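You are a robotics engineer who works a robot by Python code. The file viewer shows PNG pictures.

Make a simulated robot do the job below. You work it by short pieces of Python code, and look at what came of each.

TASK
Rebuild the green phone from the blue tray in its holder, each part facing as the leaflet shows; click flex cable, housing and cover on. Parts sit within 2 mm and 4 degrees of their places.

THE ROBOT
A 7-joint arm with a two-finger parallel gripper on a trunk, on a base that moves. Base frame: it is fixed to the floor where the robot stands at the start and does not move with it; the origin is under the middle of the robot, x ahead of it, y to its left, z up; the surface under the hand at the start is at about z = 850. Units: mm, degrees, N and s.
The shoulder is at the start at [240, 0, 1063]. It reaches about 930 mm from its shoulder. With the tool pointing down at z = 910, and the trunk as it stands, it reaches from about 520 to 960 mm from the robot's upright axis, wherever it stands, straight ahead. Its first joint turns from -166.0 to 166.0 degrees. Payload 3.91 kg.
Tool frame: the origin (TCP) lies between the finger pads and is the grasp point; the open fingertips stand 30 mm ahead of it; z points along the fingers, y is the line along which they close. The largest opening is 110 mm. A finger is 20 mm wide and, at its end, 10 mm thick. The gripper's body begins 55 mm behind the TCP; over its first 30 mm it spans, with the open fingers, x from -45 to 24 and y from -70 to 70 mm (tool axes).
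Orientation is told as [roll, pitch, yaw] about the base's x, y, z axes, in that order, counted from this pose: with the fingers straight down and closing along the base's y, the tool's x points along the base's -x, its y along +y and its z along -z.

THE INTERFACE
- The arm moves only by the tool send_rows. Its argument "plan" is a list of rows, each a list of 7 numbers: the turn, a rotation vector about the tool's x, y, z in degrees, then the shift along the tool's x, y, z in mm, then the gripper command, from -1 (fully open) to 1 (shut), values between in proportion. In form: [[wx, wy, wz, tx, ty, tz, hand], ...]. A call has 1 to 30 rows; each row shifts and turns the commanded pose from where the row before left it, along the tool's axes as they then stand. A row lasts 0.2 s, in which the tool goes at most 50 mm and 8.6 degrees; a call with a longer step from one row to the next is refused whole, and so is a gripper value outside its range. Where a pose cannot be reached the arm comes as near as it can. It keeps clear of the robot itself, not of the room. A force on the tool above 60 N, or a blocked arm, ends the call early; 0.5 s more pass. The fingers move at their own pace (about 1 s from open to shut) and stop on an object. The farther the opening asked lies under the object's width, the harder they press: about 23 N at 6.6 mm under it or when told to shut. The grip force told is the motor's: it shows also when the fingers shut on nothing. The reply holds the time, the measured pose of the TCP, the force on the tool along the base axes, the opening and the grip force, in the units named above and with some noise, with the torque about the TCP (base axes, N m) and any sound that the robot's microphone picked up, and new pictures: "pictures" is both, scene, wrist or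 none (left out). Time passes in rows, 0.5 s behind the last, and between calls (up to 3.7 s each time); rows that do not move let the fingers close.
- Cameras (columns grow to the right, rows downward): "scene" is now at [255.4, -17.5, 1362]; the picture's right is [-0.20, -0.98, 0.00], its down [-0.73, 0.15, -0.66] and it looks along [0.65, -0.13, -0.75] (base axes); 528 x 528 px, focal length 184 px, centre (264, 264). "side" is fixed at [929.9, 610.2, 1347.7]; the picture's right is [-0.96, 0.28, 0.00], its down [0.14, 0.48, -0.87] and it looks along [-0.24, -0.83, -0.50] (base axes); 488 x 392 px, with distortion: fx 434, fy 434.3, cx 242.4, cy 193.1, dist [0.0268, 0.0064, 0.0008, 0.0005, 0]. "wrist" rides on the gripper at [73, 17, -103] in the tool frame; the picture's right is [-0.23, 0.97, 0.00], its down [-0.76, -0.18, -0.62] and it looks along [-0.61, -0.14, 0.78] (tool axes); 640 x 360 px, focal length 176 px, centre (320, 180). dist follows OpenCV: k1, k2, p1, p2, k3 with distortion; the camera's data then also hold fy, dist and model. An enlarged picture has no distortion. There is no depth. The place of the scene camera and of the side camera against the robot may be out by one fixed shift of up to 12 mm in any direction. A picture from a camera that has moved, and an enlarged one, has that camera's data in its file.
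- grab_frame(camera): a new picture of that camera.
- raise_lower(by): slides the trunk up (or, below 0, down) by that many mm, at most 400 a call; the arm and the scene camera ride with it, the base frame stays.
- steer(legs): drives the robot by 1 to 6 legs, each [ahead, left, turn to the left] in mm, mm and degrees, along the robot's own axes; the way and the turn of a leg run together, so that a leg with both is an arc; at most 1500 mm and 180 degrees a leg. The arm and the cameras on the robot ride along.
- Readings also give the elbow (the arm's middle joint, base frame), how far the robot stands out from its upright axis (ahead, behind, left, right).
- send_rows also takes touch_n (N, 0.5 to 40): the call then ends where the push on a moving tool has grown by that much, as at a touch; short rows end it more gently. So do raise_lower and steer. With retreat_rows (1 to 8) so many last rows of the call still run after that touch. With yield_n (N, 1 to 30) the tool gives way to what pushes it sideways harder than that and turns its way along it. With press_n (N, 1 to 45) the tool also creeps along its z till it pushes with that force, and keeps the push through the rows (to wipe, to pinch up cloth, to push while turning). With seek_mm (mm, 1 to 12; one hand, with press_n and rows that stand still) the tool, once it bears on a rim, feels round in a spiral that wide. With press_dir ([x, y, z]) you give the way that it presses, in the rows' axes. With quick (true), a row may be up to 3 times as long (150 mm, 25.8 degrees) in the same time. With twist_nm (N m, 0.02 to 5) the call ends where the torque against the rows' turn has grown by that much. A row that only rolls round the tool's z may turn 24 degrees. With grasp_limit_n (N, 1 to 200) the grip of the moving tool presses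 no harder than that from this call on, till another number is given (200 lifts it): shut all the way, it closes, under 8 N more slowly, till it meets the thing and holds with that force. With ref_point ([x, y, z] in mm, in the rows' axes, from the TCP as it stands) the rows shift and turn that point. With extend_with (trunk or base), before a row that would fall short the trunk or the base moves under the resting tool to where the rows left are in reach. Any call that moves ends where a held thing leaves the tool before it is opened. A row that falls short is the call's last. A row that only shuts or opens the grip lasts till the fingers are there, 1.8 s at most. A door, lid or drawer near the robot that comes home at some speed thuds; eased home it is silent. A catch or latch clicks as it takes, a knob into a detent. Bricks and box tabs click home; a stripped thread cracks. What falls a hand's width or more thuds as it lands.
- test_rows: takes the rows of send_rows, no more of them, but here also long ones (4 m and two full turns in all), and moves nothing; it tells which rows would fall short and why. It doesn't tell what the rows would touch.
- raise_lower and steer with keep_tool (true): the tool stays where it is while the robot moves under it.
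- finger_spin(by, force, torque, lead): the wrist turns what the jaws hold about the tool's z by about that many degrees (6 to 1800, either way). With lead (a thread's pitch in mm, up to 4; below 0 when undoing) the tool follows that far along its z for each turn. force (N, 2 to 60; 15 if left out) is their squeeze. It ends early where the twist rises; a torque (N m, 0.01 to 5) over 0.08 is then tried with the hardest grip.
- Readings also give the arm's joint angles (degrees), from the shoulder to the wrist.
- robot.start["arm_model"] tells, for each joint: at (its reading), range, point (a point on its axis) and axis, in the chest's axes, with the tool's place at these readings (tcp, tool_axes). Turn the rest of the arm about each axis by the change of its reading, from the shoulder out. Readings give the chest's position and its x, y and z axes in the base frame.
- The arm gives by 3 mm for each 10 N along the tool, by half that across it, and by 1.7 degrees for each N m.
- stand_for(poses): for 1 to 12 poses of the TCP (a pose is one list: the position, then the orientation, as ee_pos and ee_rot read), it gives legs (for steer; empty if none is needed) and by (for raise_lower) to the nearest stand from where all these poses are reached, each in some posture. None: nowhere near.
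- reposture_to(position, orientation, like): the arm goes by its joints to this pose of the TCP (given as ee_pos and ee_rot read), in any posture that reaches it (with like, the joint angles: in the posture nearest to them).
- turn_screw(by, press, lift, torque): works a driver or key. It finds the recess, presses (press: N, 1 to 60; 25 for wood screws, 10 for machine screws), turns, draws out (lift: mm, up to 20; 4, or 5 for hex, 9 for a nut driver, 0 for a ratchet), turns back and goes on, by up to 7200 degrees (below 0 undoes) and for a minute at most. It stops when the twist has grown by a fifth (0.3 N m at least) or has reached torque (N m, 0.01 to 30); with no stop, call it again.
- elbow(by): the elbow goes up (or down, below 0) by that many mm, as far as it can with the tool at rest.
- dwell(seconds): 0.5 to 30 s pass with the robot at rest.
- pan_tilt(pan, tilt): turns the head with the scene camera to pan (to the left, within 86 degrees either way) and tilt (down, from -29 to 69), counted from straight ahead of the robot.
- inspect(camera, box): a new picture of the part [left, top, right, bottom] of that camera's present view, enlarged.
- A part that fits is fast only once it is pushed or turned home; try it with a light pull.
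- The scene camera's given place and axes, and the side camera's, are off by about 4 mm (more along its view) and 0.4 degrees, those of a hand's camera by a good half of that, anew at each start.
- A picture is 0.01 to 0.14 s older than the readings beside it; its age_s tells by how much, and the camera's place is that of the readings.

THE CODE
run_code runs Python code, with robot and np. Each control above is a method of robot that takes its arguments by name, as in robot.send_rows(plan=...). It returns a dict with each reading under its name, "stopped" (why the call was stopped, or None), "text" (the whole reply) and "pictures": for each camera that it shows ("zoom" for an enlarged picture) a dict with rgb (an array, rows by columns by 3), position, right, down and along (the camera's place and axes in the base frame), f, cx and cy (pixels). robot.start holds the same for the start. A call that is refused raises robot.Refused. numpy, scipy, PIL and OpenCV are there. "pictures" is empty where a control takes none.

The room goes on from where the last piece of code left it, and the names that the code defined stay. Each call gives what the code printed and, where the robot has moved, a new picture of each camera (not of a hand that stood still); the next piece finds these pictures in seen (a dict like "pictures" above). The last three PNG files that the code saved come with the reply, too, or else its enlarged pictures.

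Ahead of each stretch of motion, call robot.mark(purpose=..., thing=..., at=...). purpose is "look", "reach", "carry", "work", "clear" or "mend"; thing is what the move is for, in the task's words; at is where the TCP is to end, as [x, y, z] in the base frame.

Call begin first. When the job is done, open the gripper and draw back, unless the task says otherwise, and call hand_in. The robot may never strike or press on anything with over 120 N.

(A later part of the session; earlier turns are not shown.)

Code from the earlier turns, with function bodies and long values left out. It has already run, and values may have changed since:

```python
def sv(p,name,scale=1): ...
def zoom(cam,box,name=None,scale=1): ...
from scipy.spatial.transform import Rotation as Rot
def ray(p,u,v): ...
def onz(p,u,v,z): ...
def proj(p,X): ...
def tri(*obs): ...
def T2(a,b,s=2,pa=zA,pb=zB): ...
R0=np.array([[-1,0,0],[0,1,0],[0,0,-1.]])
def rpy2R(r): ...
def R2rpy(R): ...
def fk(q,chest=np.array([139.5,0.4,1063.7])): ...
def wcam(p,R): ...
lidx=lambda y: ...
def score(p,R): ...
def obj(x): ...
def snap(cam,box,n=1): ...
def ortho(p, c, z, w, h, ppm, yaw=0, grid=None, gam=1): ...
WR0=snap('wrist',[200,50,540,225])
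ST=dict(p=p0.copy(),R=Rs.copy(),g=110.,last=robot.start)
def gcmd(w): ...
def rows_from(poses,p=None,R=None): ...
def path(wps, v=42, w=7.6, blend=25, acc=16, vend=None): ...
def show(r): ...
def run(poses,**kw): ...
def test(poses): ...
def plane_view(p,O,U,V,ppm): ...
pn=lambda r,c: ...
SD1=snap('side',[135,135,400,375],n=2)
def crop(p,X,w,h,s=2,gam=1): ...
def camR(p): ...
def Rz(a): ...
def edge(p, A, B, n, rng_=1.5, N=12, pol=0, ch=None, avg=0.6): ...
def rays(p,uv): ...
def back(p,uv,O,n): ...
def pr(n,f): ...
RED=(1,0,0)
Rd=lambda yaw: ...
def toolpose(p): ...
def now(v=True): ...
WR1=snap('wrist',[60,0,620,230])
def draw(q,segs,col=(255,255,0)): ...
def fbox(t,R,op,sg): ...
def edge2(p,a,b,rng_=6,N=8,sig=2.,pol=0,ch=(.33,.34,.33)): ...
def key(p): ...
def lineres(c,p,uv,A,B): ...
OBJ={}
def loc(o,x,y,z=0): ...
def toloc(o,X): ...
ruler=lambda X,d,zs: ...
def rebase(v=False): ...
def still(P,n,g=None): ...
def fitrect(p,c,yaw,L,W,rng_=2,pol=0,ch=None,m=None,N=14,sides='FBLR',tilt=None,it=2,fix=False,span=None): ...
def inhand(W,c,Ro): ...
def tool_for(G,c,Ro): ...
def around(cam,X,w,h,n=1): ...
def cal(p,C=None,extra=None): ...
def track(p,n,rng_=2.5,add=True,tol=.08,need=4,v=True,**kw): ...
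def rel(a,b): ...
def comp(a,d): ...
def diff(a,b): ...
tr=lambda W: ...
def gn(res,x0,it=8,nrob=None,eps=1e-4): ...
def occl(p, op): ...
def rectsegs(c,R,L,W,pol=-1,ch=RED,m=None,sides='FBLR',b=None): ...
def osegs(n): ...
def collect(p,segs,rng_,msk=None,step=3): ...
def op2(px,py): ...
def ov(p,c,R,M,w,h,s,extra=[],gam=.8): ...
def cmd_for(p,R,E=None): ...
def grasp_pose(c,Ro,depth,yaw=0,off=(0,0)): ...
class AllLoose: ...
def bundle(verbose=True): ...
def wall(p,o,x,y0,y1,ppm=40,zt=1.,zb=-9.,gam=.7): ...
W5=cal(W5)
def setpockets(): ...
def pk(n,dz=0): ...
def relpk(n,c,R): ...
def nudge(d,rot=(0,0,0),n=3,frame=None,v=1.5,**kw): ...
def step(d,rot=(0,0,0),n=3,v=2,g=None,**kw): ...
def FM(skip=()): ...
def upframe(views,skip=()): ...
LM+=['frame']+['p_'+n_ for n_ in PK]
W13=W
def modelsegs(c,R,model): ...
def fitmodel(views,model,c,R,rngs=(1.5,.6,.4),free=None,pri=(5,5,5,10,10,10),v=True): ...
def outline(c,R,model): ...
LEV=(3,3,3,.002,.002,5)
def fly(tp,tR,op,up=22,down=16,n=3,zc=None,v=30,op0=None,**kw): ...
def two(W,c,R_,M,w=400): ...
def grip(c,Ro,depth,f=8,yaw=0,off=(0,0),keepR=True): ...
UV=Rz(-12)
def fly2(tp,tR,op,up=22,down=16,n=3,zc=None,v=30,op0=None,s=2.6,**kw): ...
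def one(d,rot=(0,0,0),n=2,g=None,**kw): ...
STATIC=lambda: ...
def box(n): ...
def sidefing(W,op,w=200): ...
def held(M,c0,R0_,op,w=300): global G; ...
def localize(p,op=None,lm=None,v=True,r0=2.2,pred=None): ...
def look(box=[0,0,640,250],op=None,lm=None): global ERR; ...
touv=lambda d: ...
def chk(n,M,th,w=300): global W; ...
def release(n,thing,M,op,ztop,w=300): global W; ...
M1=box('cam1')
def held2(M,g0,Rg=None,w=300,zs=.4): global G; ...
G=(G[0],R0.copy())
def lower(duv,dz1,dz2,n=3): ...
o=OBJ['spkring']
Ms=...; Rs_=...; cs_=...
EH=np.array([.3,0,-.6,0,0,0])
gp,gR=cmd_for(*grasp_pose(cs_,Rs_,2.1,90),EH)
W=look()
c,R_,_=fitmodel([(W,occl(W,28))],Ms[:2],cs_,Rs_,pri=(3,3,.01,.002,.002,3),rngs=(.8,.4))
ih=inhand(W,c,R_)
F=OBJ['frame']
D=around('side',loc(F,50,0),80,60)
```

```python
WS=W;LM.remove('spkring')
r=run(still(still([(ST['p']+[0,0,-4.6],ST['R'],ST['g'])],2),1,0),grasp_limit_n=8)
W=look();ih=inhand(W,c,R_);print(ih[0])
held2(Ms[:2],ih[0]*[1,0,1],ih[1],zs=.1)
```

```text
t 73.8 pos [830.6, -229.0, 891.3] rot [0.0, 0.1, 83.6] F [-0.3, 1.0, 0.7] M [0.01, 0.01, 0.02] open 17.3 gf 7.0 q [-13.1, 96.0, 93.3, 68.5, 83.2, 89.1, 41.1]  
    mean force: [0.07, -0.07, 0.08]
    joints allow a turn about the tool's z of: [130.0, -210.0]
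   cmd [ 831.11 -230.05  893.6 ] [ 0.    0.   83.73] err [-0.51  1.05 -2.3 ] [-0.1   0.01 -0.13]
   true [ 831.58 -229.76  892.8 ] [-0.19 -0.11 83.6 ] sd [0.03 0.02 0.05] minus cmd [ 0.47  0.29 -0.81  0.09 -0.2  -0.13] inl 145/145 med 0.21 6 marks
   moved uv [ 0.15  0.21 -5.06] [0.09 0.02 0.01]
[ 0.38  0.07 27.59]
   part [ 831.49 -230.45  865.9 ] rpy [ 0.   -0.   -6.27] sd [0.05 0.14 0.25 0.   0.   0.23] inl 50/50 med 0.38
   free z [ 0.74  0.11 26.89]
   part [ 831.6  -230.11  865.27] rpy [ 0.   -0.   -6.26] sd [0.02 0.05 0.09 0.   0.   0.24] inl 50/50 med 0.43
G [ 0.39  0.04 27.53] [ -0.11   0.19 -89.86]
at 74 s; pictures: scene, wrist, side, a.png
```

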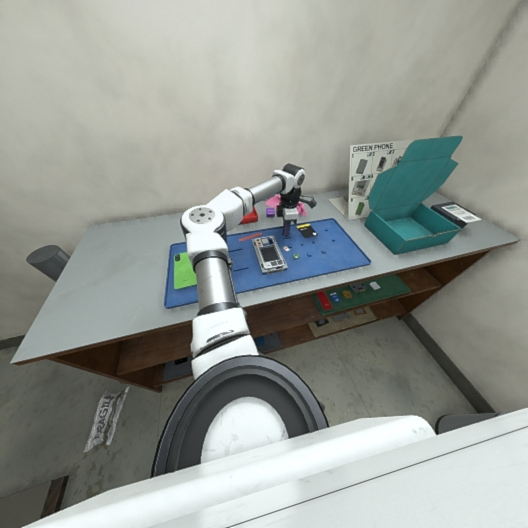

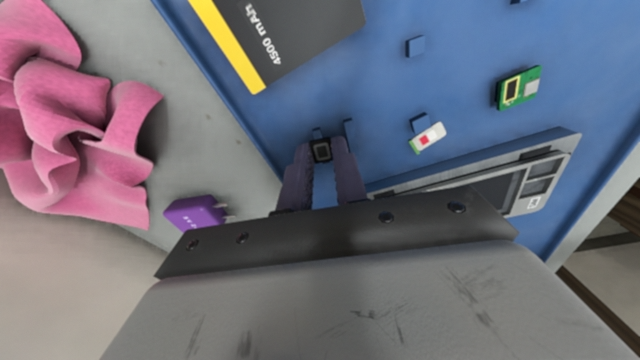

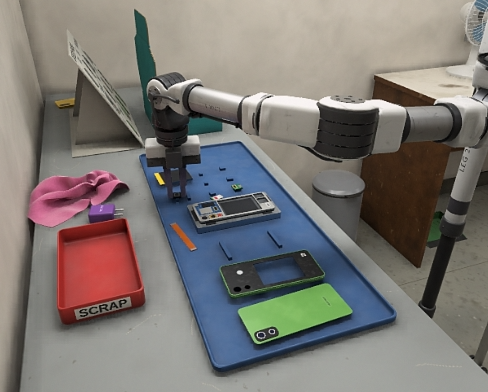

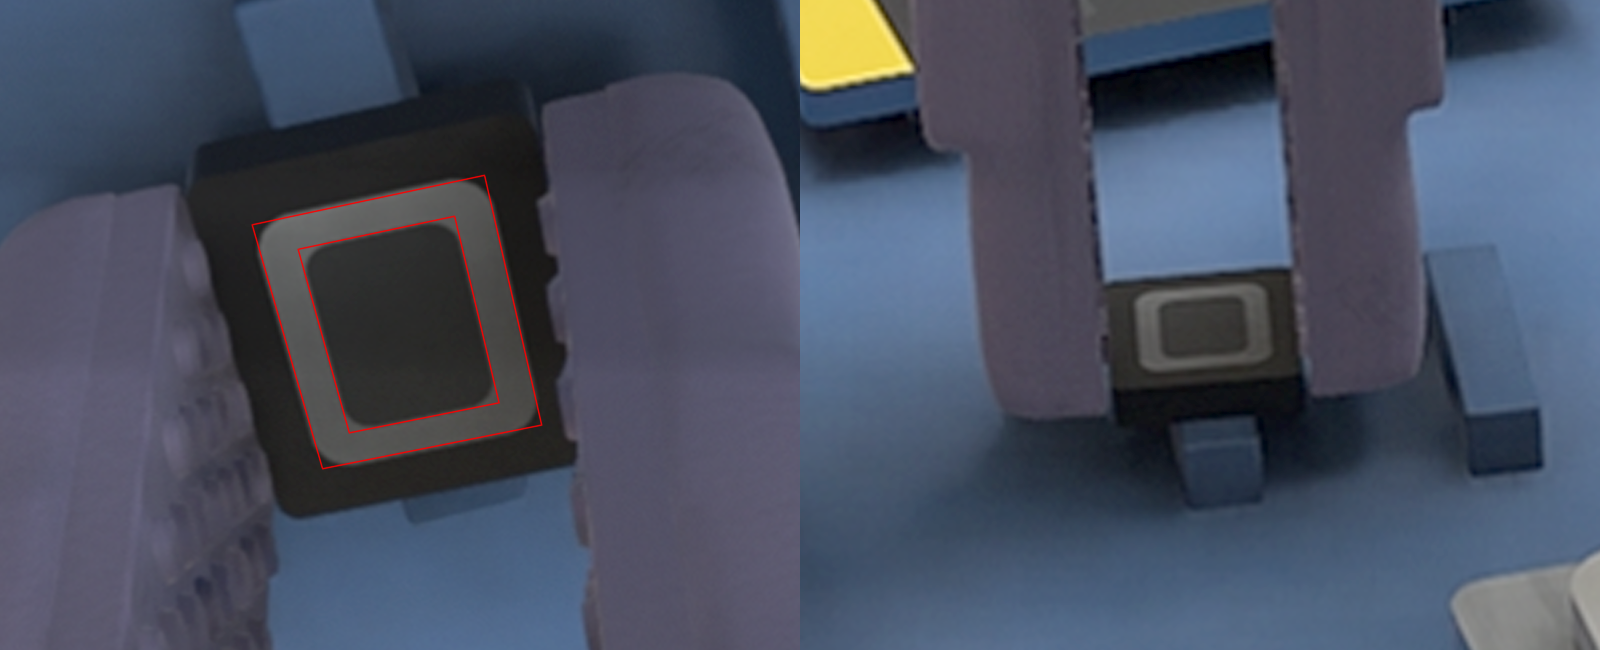

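```python
WS2=W
Ms2=[dict(m,L=m['W'],W=m['L']) for m in Ms[:2]];G=(G[0],R0.copy())
EH=np.array([.4,.3,-.5,0,0,0]);ERR=EH.copy()
tp,tR=cmd_for(*tool_for(G,*pk('spk',4+1.6)),EH)
robot.mark(purpose='carry',thing='speaker',at=(tp-[0,0,3]).tolist())
r=fly(tp,tR,None)
d,e=chk('spk',Ms2,3.95)
```

```text
t 77.9 pos [664.0, -158.1, 906.8] rot [0.1, 0.0, 3.0] F [0.1, 0.0, -0.2] M [0.01, -0.03, -0.02] open 17.3 gf 6.4 q [-36.4, 95.6, 86.0, 113.3, 83.3, 91.5, 99.8]  
    mean force: [0.01, -0.37, -0.14]
    joints allow a turn about the tool's z of: [70.0, -280.0]
   cmd [ 663.3  -159.61  908.78] [0.   0.   3.15] err [ 0.7   1.51 -1.98] [ 0.1   0.01 -0.15]
   true [ 663.21 -159.58  908.19] [ 0.08 -0.    2.98] sd [0.02 0.02 0.04] minus cmd [-0.09  0.03 -0.6   0.08  0.   -0.17] inl 175/175 med 0.24 8 marks
   slip in hand [-0.02 -0.   -0.  ]
   vs pocket [-0.5  -0.2   1.55] [ 0.08 -0.   -0.17]
   underside uv [-0.44 -0.32  1.55]
at 78 s; pictures: scene, wrist, side, a.png
```

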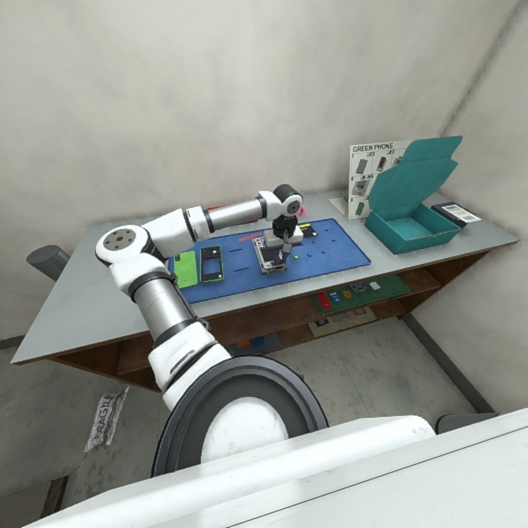

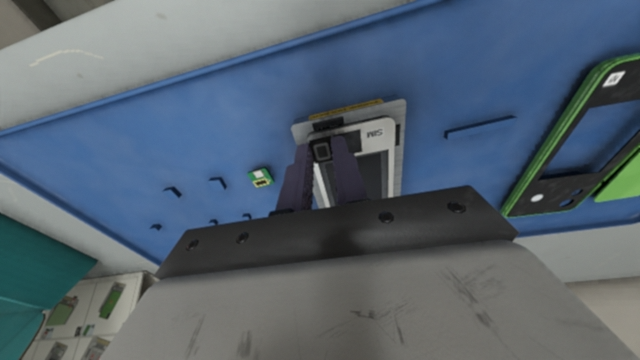

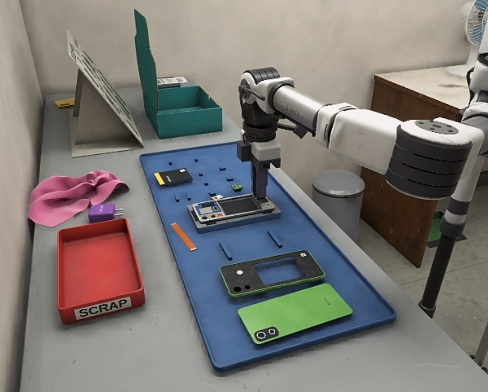

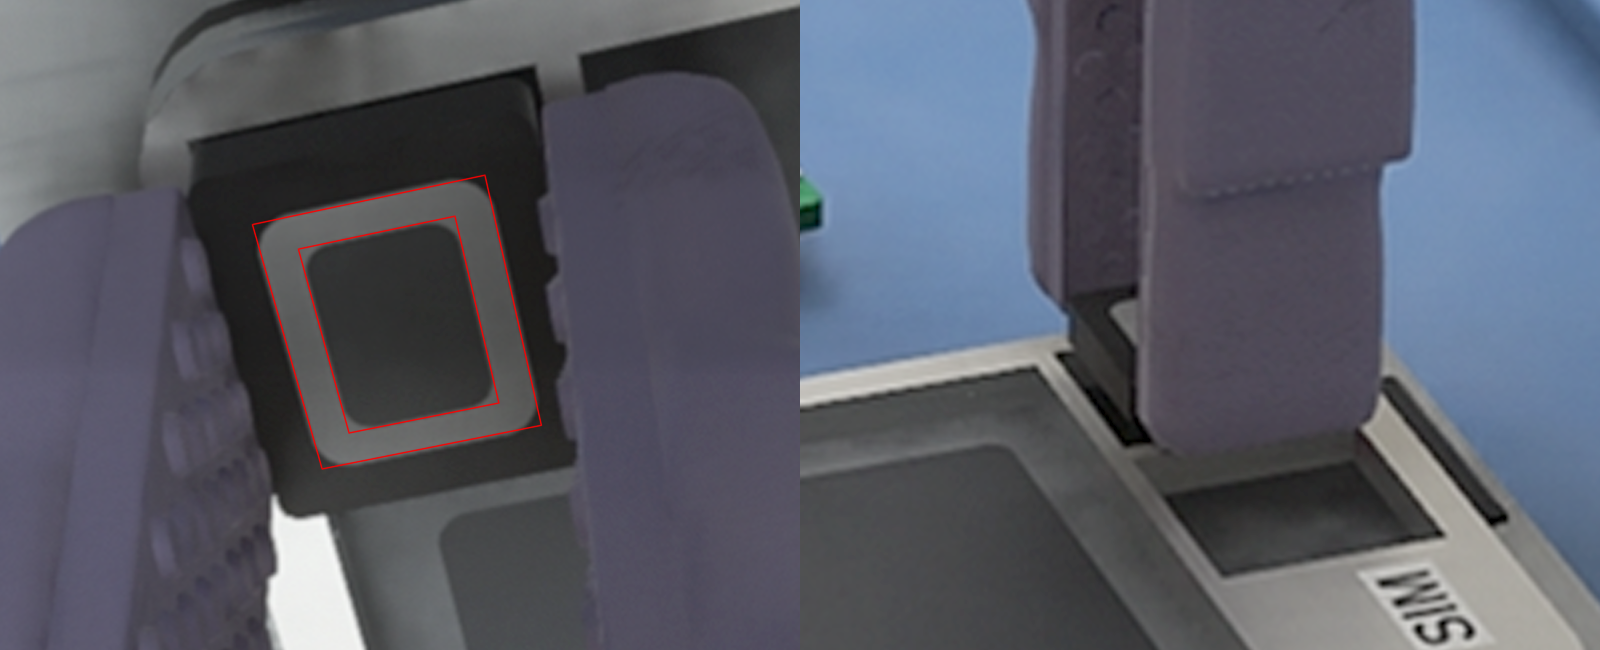

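```python
lower((0,0),-1.1,-1.1,n=2)
d,e=chk('spk',Ms2,3.95)
```

```text
t 79.0 pos [664.0, -158.5, 904.8] rot [0.1, 0.0, 3.0] F [0.5, -0.3, 0.4] M [0.0, 0.03, 0.02] open 17.3 gf 6.9 q [-36.4, 95.4, 86.2, 113.3, 83.5, 91.4, 99.8]  
    mean force: [0.21, -0.32, 0.05]
    joints allow a turn about the tool's z of: [70.0, -280.0]
   cmd [ 663.3  -159.61  906.58] [0.   0.   3.15] err [ 0.7   1.11 -1.78] [ 0.1   0.01 -0.15]
   true [ 663.3  -159.57  906.14] [ 0.08 -0.    2.99] sd [0.02 0.02 0.04] minus cmd [ 0.    0.03 -0.44  0.08  0.   -0.16] inl 163/169 med 0.24 8 marks
   moved uv [ 0.09  0.02 -2.04] [ 0.01 -0.    0.01]
   slip in hand [-0.02  0.   -0.  ]
   vs pocket [-0.41 -0.2  -0.49] [ 0.08 -0.   -0.16]
   underside uv [-0.34 -0.3  -0.49]
at 79 s; pictures: scene, wrist, side, a.png
```

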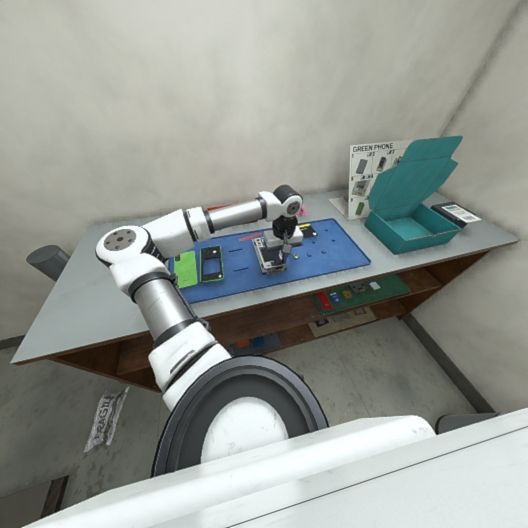

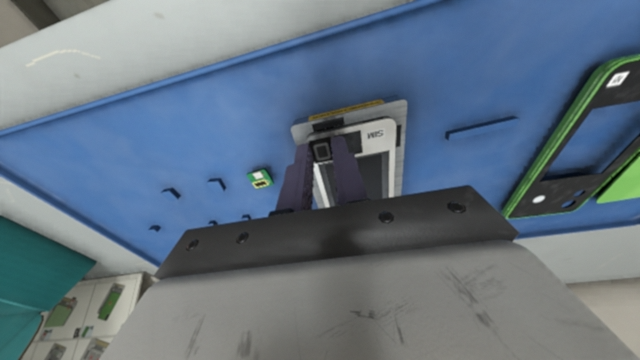

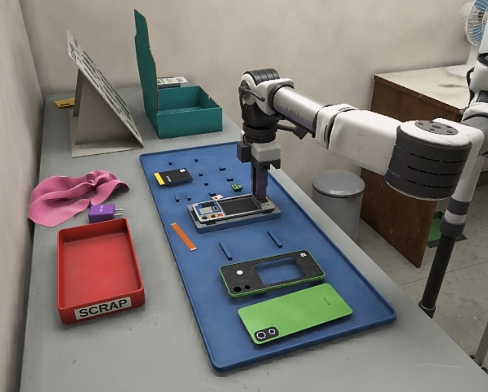

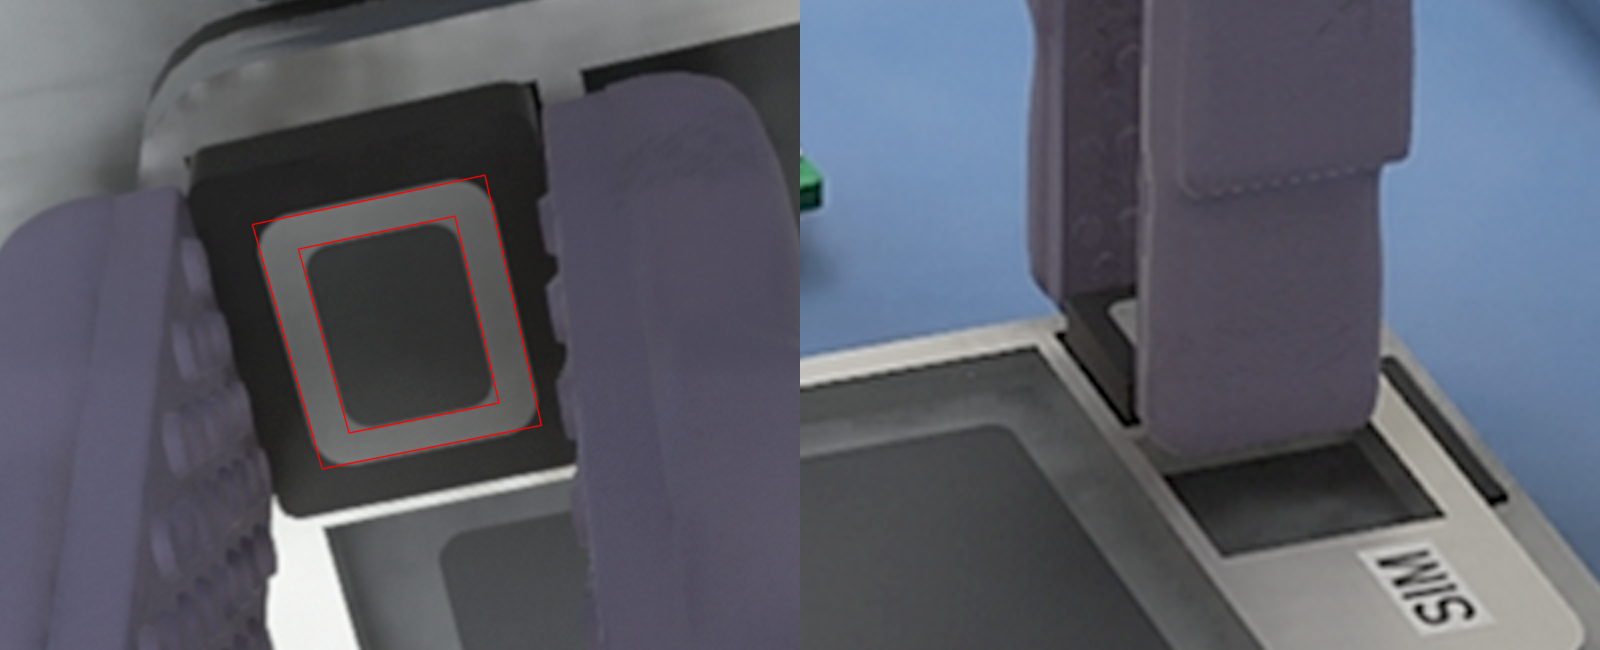

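```python
release('spk','speaker',Ms2,31,0)
o=OBJ['subcon']
Mg=[dict(x=0,y=0,z=0,L=20.8,W=21.3,pol=-1,ch=(0,1,-1),b=0),dict(x=4.7,y=-2.6,z=.05,L=o[4],W=o[5]),dict(x=4.7,y=-2.6,z=.06,L=5.65,W=13.09,pol=1)]
cg,Rg_,Mg=fitmodel([(cal(p),None) for p in(W,W13,WS,W5)],Mg,loc(o,-4.7,2.6,-.05),Rz(o[3]),pri=LEV,rngs=(.6,.4),free=[(0,'L'),(0,'W')]+[(i,k) for i in(1,2) for k in 'xy'])
sv(np.hstack([ov(W,cg,Rg_,Mg,200,160,4),ov(cal(SD1),cg,Rg_,Mg,100,80,8,[np.array([cg+Rg_@[-3,10.7,-z],cg+Rg_@[0,10.7,-z]]) for z in range(6)])]),'b.png')
```

```text
t 79.8 pos [664.0, -158.5, 904.8] rot [0.1, 0.0, 3.0] F [0.5, 0.5, -0.1] M [0.0, 0.0, 0.01] open 31.3 gf 0.0 q [-36.4, 95.4, 86.2, 113.3, 83.5, 91.4, 99.8]  
    mean force: [0.14, 0.19, -0.22]
    joints allow a turn about the tool's z of: [70.0, -280.0]
   cmd [ 663.3  -159.61  906.58] [0.   0.   3.15] err [ 0.7   1.11 -1.78] [ 0.1   0.01 -0.15]
   true [ 663.31 -159.49  906.15] [ 0.06 -0.02  2.98] sd [0.03 0.04 0.04] minus cmd [ 0.01  0.11 -0.44  0.07 -0.02 -0.17] inl 100/100 med 0.24 4 marks
   moved uv [-0.01  0.08  0.  ] [-0.01 -0.02 -0.01]
   frame moved [-0.    0.04  0.  ] -0.05 in holder [ 0.38 -0.3   6.93] -0.13
   part [ 663.44 -159.36  875.16] rpy [ 0.27 -0.31  3.18] sd [0.23 0.04 0.42 0.93 0.46 0.26] inl 50/50 med 0.38
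   part [ 663.44 -159.36  875.16] rpy [ 0.   -0.    3.14] sd [0.02 0.01 0.01 0.   0.   0.23] inl 50/50 med 0.37
   vs pocket [ 0.15 -0.17  0.  ] [ 0.   -0.    0.03]
   part [ 692.15 -229.89  864.06] rpy [-0.  -0.   8.2] sd [0.01 0.02 0.01 0.   0.   0.09] inl 348/349 med 0.49
      {'x': 0.0, 'y': 0.0, 'z': 0.0, 'L': 20.95, 'W': 21.44}
      {'x': 4.83, 'y': -2.53, 'z': 0.05, 'L': 7.57, 'W': 15.03}
      {'x': 4.82, 'y': -2.52, 'z': 0.06, 'L': 5.65, 'W': 13.09}
at 80 s; pictures: scene, wrist, side, a.png, b.png
```

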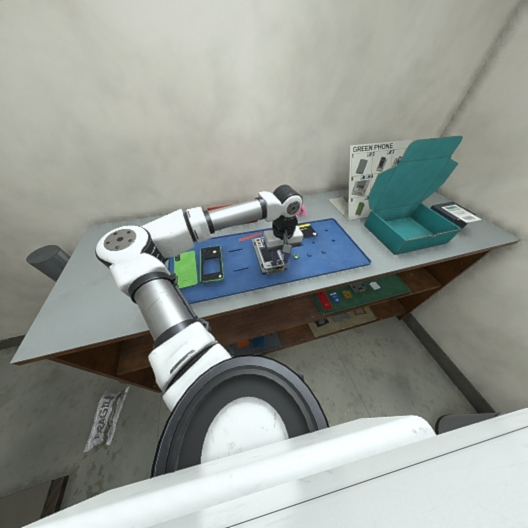

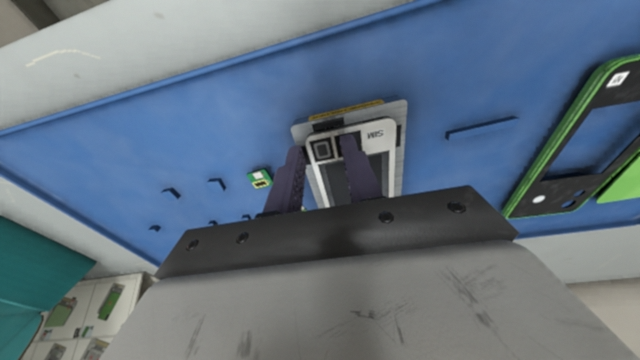

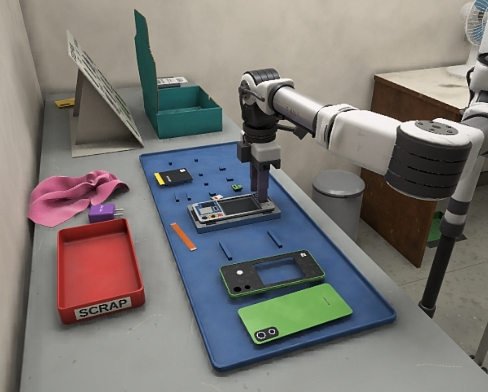

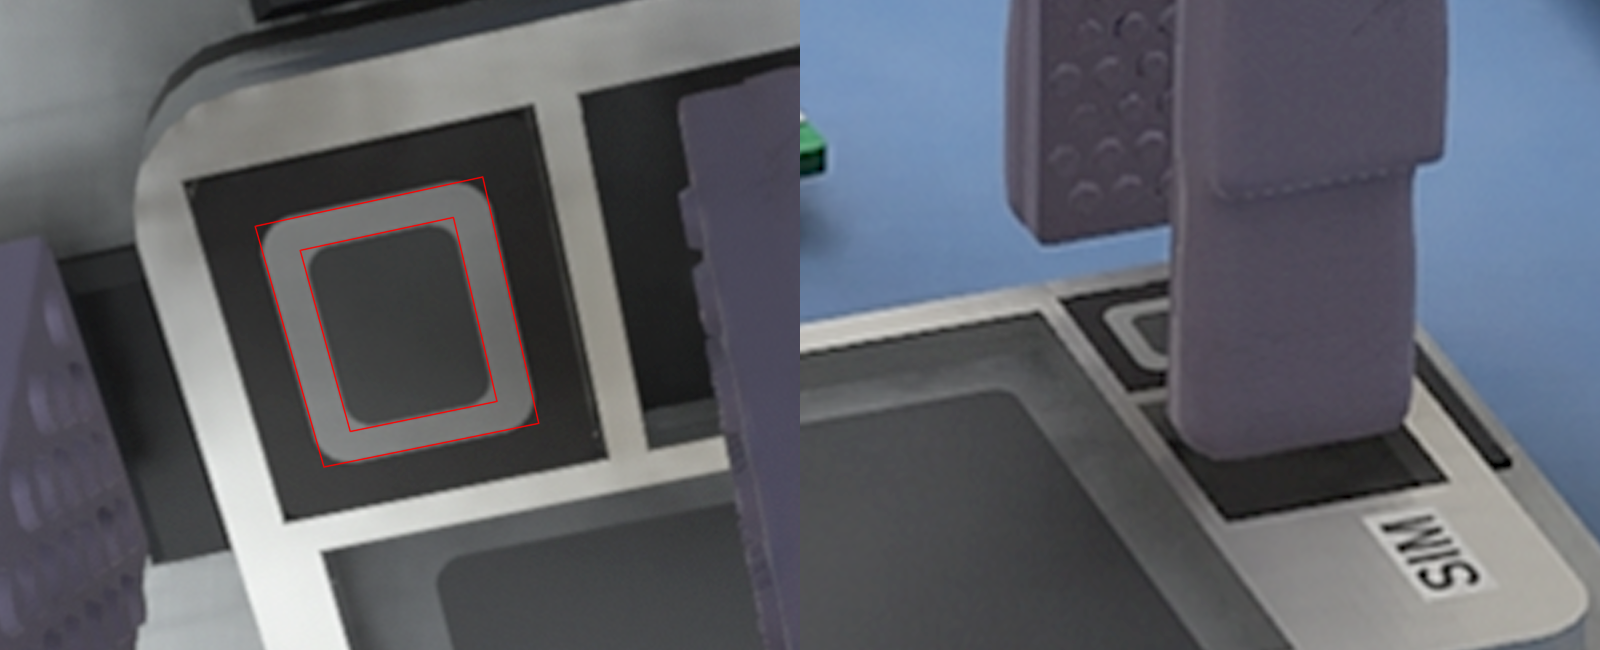

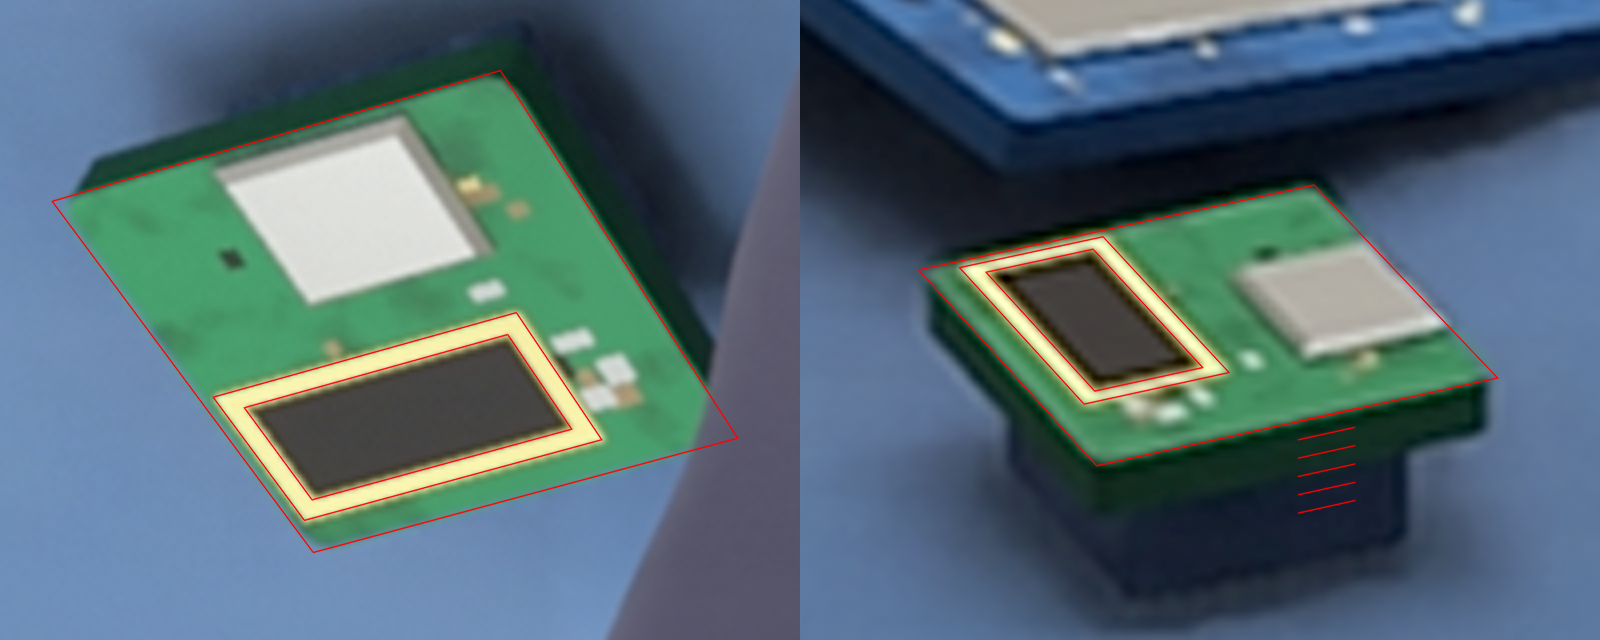

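```python
EH=np.array([.2,0,-.8,0,0,0]);ERR=EH.copy()
gp,gR=cmd_for(*grasp_pose(cg,Rg_,1.5),EH)
robot.mark(purpose='reach',thing='small green board',at=gp.tolist())
r=fly(gp,gR,31,up=16,v=24)
W=look();c,R_,_=fitmodel([(W,occl(W,31))],Mg,cg,Rg_,pri=(3,3,.01,.002,.002,3),rngs=(.8,.4))
ih=inhand(W,c,R_);print(ih[0],Rot.from_matrix(R0@ih[1]).as_euler('xyz',degrees=True),(c-W['t']-W['R']@[0,0,30])@UV)
two(W,c,R_,Mg)
```

```text
t 82.3 pos [691.5, -228.7, 893.0] rot [0.4, 0.0, 7.9] F [0.7, 0.1, -0.3] M [-0.01, 0.0, 0.0] open 31.3 gf 0.1 q [-24.3, 95.2, 89.1, 102.1, 84.8, 90.0, 94.3]  
    mean force: [0.17, 0.18, -0.11]
    joints allow a turn about the tool's z of: [70.0, -270.0]
   cmd [ 691.95 -229.89  893.36] [-0.  -0.   8.2] err [-0.45  1.19 -0.36] [ 0.4   0.06 -0.3 ]
   true [ 691.81 -229.2   892.58] [ 0.21 -0.02  7.89] sd [0.04 0.02 0.05] minus cmd [-0.13  0.69 -0.78  0.21  0.01 -0.32] inl 171/171 med 0.16 6 marks
   part [ 692.13 -229.84  864.05] rpy [-0.   -0.    8.19] sd [0.02 0.01 0.01 0.   0.   0.13] inl 82/82 med 0.21
[-0.22 -0.78 28.52] [-0.21  0.02  0.31] [ 0.47 -0.66  1.47]
at 82 s; pictures: scene, wrist, side, a.png
```

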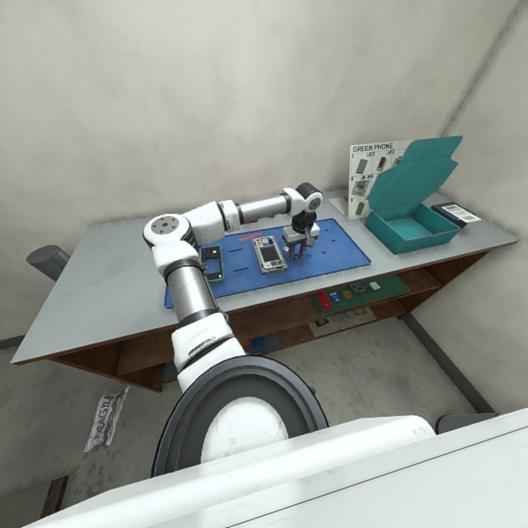

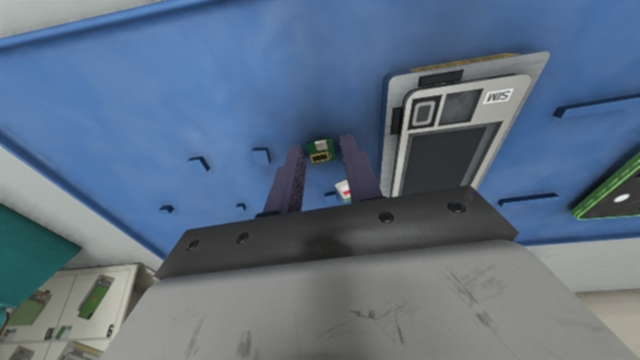

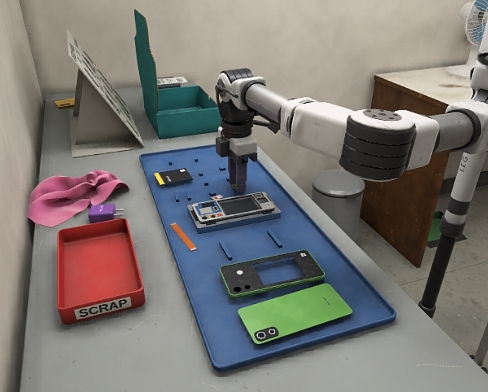

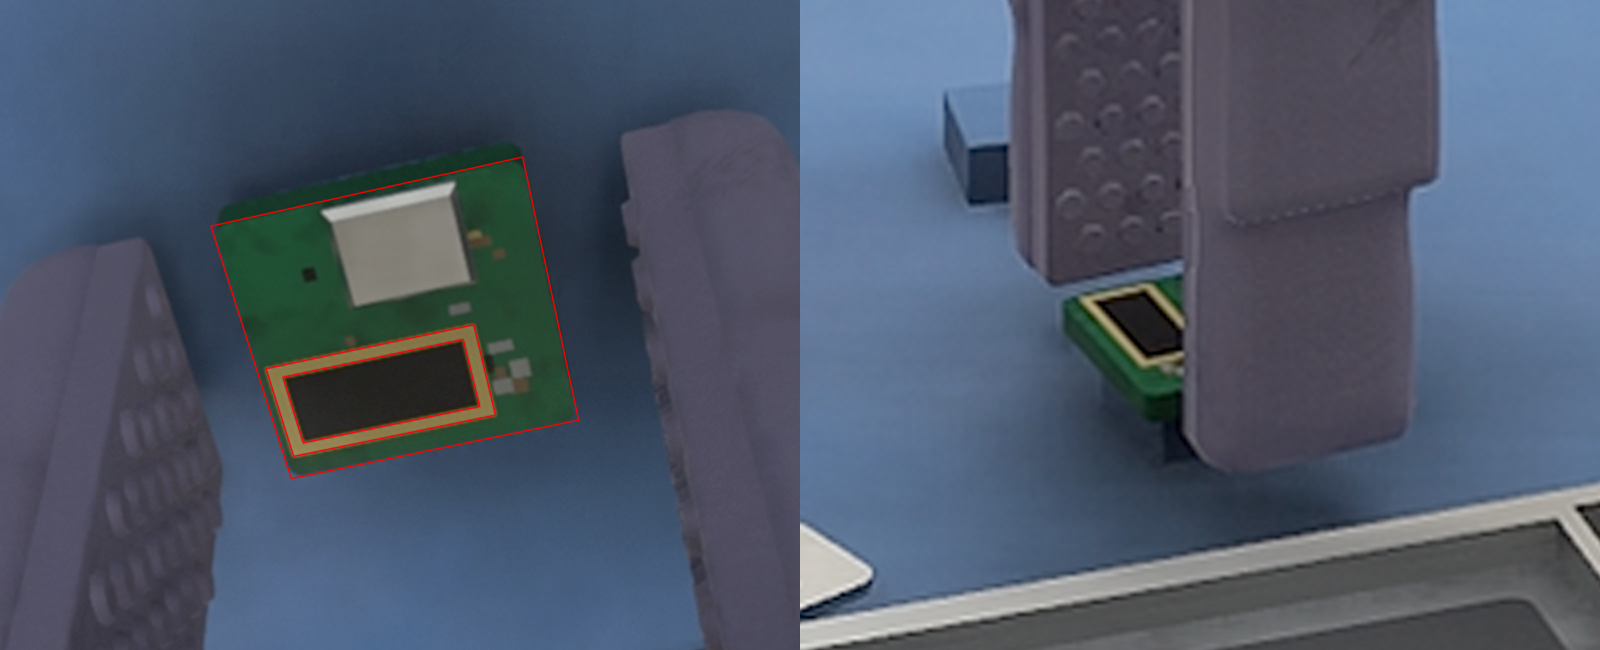

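```python
WG=W;LM.remove('subcon')
r=run(still([],1,0),grasp_limit_n=8)
W=look();ih=inhand(W,c,R_);print(ih[0])
held2(Mg[1:],ih[0]*[1,0,1],None,zs=.1)
if 20<r['opening']<22 and abs(G[0][1])<.3:
    G=(G[0],R0.copy())
    EH=np.array([0,.1,-.5,0,0,0]);ERR=EH.copy()
    tp,tR=cmd_for(*tool_for(G,*pk('sub',2.8+1.4)),EH)
    robot.mark(purpose='carry',thing='small green board',at=(tp-[0,0,2]).tolist())
    r=fly(tp,tR,None,down=14,v=24)
    d,e=chk('sub',Mg[1:],2.8,w=360)
```

```text
t 83.9 pos [691.5, -228.7, 893.0] rot [0.4, 0.0, 7.9] F [0.3, -0.5, 0.0] M [-0.01, 0.01, -0.03] open 20.8 gf 6.0 q [-24.3, 95.2, 89.1, 102.1, 84.8, 90.0, 94.3]  
    mean force: [-0.04, 0.19, -0.03]
    joints allow a turn about the tool's z of: [70.0, -270.0]
   cmd [ 691.95 -229.89  893.36] [-0.  -0.   8.2] err [-0.45  1.19 -0.36] [ 0.4   0.06 -0.3 ]
   true [ 691.9  -229.13  892.18] [0.31 0.01 7.91] sd [0.08 0.04 0.15] minus cmd [-0.04  0.76 -1.17  0.31  0.06 -0.29] inl 138/138 med 0.25 4 marks
   moved uv [ 0.07  0.09 -0.4 ] [0.09 0.06 0.03]
[-0.13 -0.89 28.12]
   part [ 692.   -228.87  864.01] rpy [0.31 0.01 8.07] sd [0.15 0.03 0.25 0.   0.   0.21] inl 54/54 med 0.09
   free z [-0.14  0.09 28.17]
   part [ 691.98 -228.87  864.05] rpy [0.31 0.01 8.06] sd [0.06 0.02 0.09 0.   0.   0.21] inl 54/54 med 0.09
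G [-0.12  0.1  28.13] [-0.    0.    0.15]
t 86.6 pos [661.9, -135.2, 907.2] rot [0.1, 0.0, 3.2] F [0.5, -0.6, 0.2] M [-0.01, -0.01, 0.01] open 20.8 gf 6.3 q [-40.1, 95.8, 86.1, 115.2, 83.1, 91.1, 101.5]  
    mean force: [-0.27, 0.21, -0.04]
    joints allow a turn about the tool's z of: [70.0, -280.0]
   cmd [ 661.97 -137.15  907.99] [0.   0.   3.11] err [-0.07  1.95 -0.79] [0.1  0.01 0.09]
   true [ 661.83 -136.47  907.47] [ 0.01 -0.05  3.12] sd [0.04 0.03 0.08] minus cmd [-0.14  0.68 -0.52  0.02 -0.05  0.02] inl 105/105 med 0.21 5 marks
   slip in hand [-0.  0.  0.]
   vs pocket [-0.08  0.6   1.38] [ 0.01 -0.05  0.02]
   underside uv [-0.24  0.56  1.38]
at 87 s; pictures: scene, wrist, side, a.png
```

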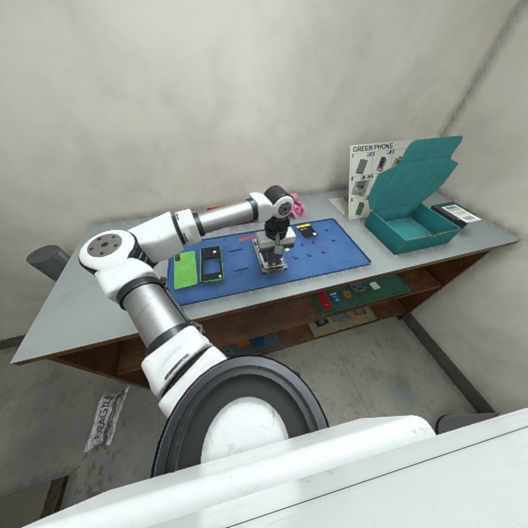

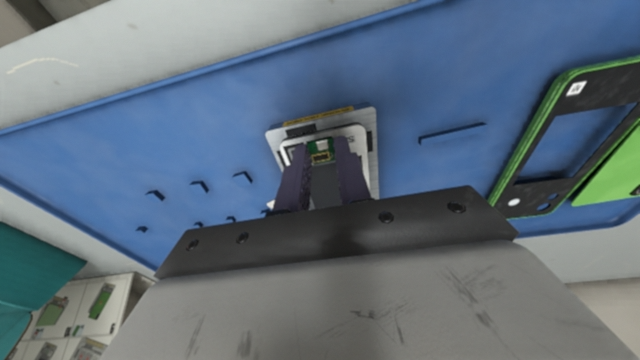

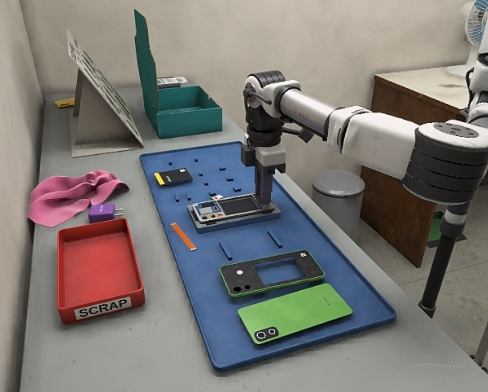

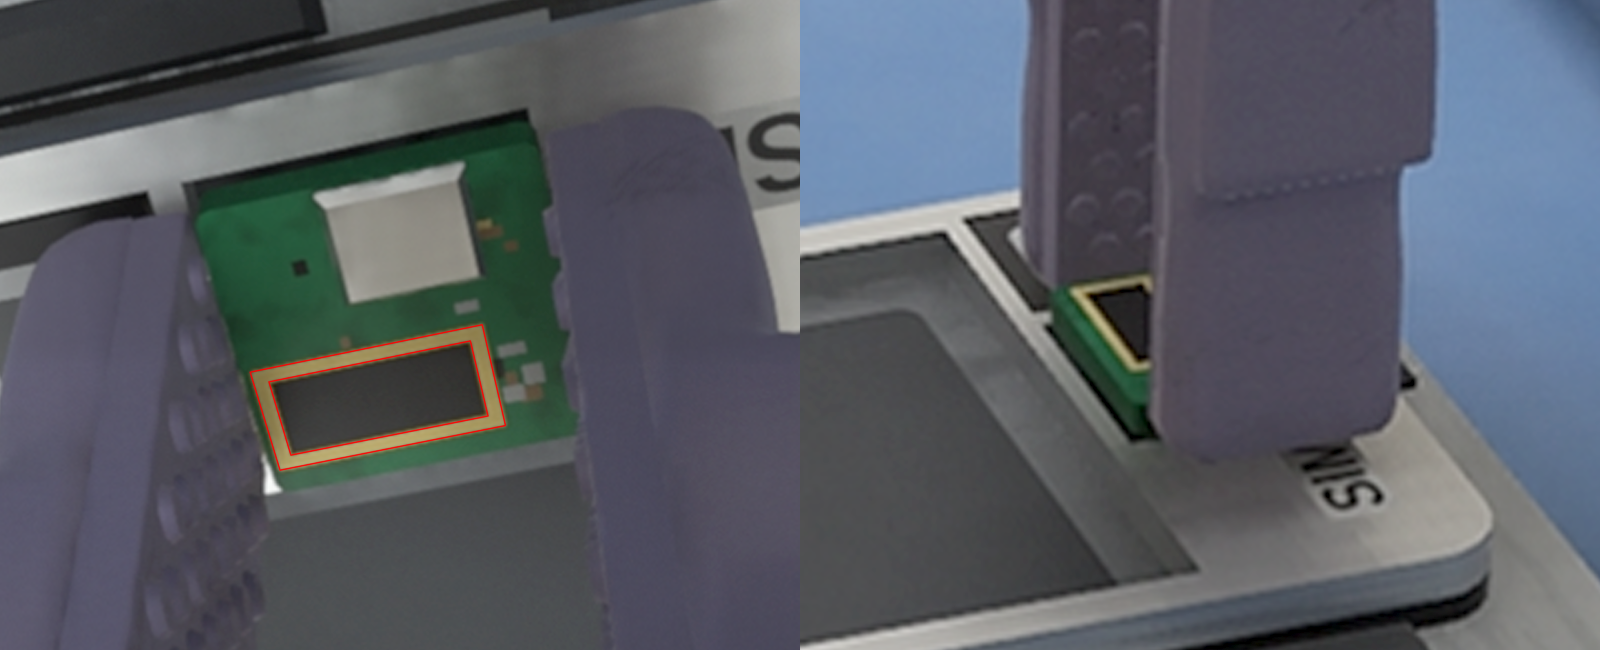

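```python
G=(np.array([-.3,.06,28.45]),R0.copy())
lower((0,-.8),0,-1.7,n=2)
d,e=chk('sub',Mg[1:],2.8,w=360)
```

```text
t 87.7 pos [662.2, -136.8, 904.7] rot [0.0, -0.1, 3.1] F [0.4, -0.1, -0.1] M [0.02, -0.02, 0.0] open 20.8 gf 6.3 q [-40.0, 95.7, 86.3, 115.2, 83.4, 90.9, 101.4]  
    mean force: [-0.04, -0.14, 0.39]
    joints allow a turn about the tool's z of: [70.0, -280.0]
   cmd [ 661.8  -137.93  906.29] [0.   0.   3.11] err [ 0.4   1.13 -1.59] [ 0.01 -0.1  -0.01]
   true [ 661.79 -137.31  905.19] [ 0.02 -0.06  3.12] sd [0.04 0.03 0.08] minus cmd [-0.01  0.62 -1.09  0.02 -0.06  0.01] inl 107/107 med 0.21 6 marks
   moved uv [ 0.14 -0.83 -2.28] [ 0.01 -0.01 -0.  ]
   slip in hand [-0.01 -0.01 -0.  ]
   vs pocket [ 0.02 -0.27 -1.21] [ 0.02 -0.06  0.01]
   underside uv [ 0.09 -0.26 -1.21]
at 88 s; pictures: scene, wrist, side, a.png
```

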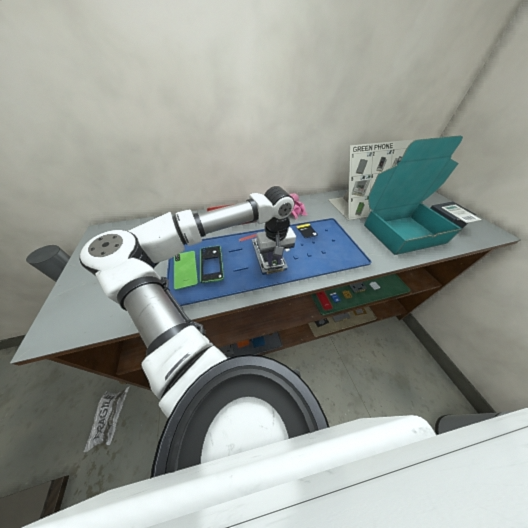

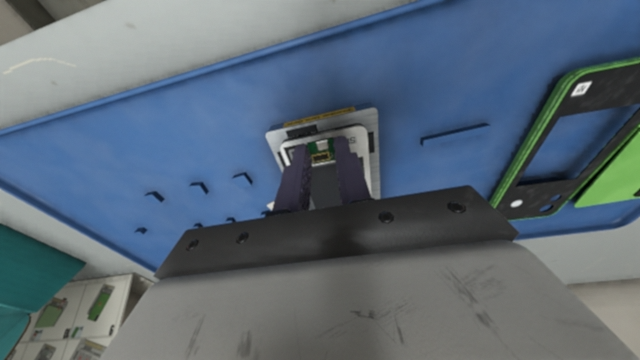

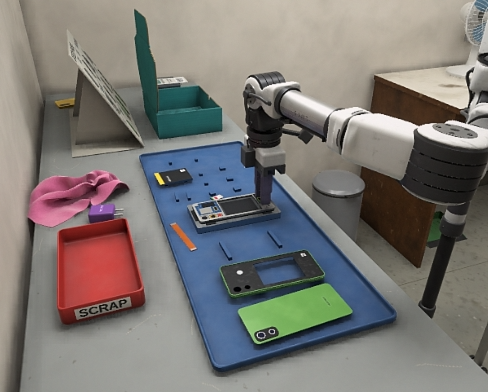

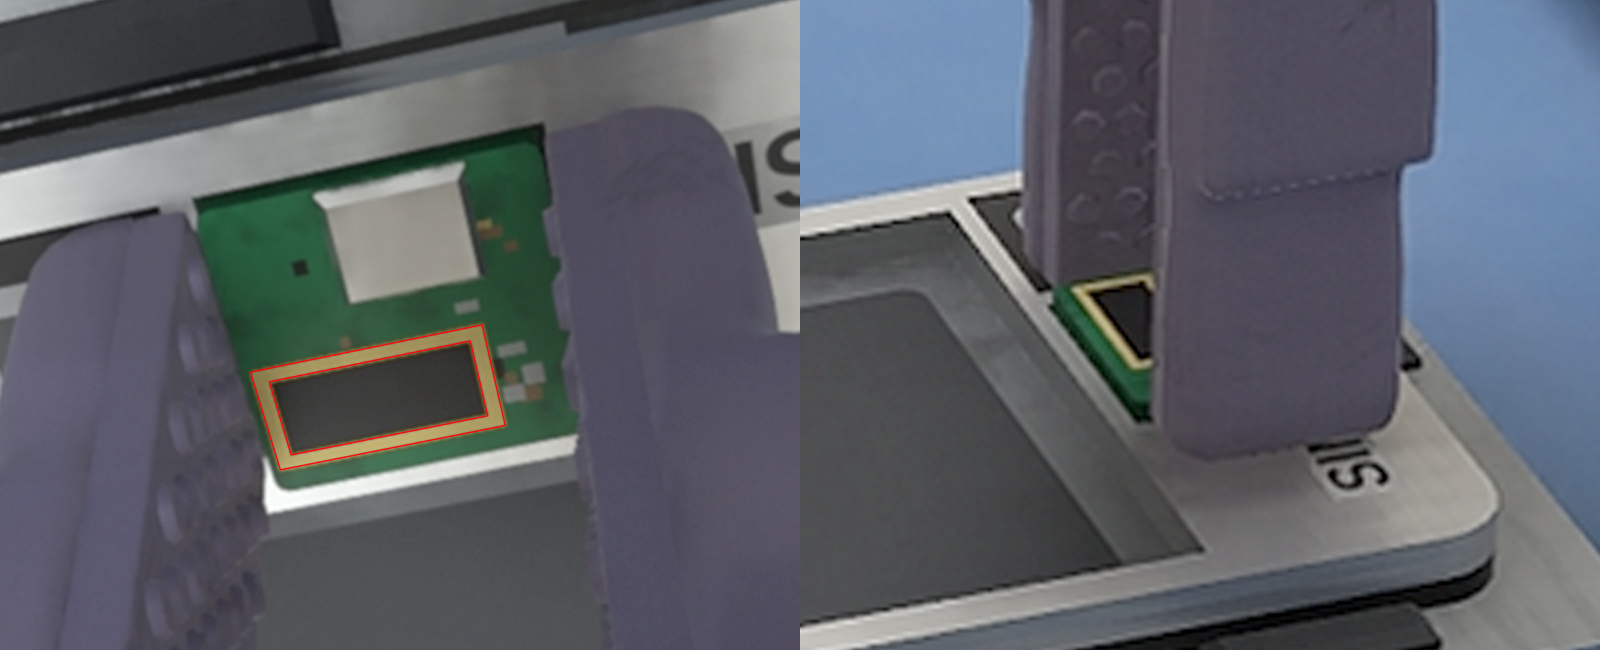

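```python
release('sub','small green board',Mg[1:],28,-1.2,w=360)
o=OBJ['batt'];bl=toloc(o,OBJ['blabel'][:3]);print(bl)
Mt=[dict(x=0,y=0,z=0,L=o[4],W=o[5],pol=1,ch=(-.3,-.3,1),b=0),dict(x=bl[0],y=bl[1],z=bl[2],L=11.09,W=11.07),dict(x=34.6,y=0,z=.05,L=10.3,W=62,pol=-1,ch=RED)]
ct,Rt,Mt=fitmodel([(cal(p),None) for p in(W13,WS,SD1,WR0)],Mt,o[:3],Rz(o[3]),pri=LEV,rngs=(.8,.4),free=[(0,'L'),(0,'W'),(1,'x'),(1,'y'),(2,'x'),(2,'L'),(2,'W')])
sv(np.hstack([ov(cal(W13),ct,Rt,Mt,640,512,1.25),ov(cal(SD1),ct,Rt,Mt,250,200,3.2,[np.array([ct+Rt@[-3,31,-z],ct+Rt@[0,31,-z]]) for z in range(6)])]),'b.png')
```

```text
t 88.3 pos [662.2, -136.8, 904.7] rot [0.0, -0.1, 3.1] F [-0.7, -0.4, 0.5] M [0.0, 0.05, -0.01] open 27.9 gf 0.1 q [-40.0, 95.7, 86.3, 115.2, 83.4, 90.9, 101.4]  
    mean force: [0.08, -0.34, -0.05]
    joints allow a turn about the tool's z of: [70.0, -280.0]
   cmd [ 661.8  -137.93  906.29] [0.   0.   3.11] err [ 0.4   1.13 -1.59] [ 0.01 -0.1  -0.01]
   true [ 661.76 -137.32  905.28] [-0.01 -0.07  3.12] sd [0.12 0.04 0.28] minus cmd [-0.04  0.62 -1.   -0.   -0.07  0.01] inl 73/73 med 0.22 3 marks
   moved uv [-0.02 -0.01  0.09] [-0.02 -0.01 -0.  ]
   frame moved [ 0.02 -0.06  0.  ] -0.01 in holder [ 0.4  -0.36  6.93] -0.14
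   part [ 662.05 -137.23  873.88] rpy [-0.3   0.04  3.  ] sd [0.23 0.04 0.43 0.96 0.53 0.52] inl 54/54 med 0.07
   part [ 662.01 -137.23  873.96] rpy [-0.    0.    3.14] sd [0.02 0.02 0.01 0.   0.   0.21] inl 54/54 med 0.06
   vs pocket [-0.11 -0.23 -1.2 ] [-0.    0.    0.05]
[-29.26 -19.05   0.12]
   part [ 825.98 -322.69  865.19] rpy [-0.    0.    7.18] sd [0.02 0.02 0.02 0.   0.   0.02] inl 513/513 med 0.22
      {'x': 0.0, 'y': 0.0, 'z': 0.0, 'L': 79.49, 'W': 62.11}
      {'x': -29.17, 'y': -19.09, 'z': 0.12, 'L': 11.09, 'W': 11.07}
      {'x': 34.31, 'y': 0.0, 'z': 0.05, 'L': 10.7, 'W': 62.13}
at 88 s; pictures: scene, wrist, side, a.png, b.png
```

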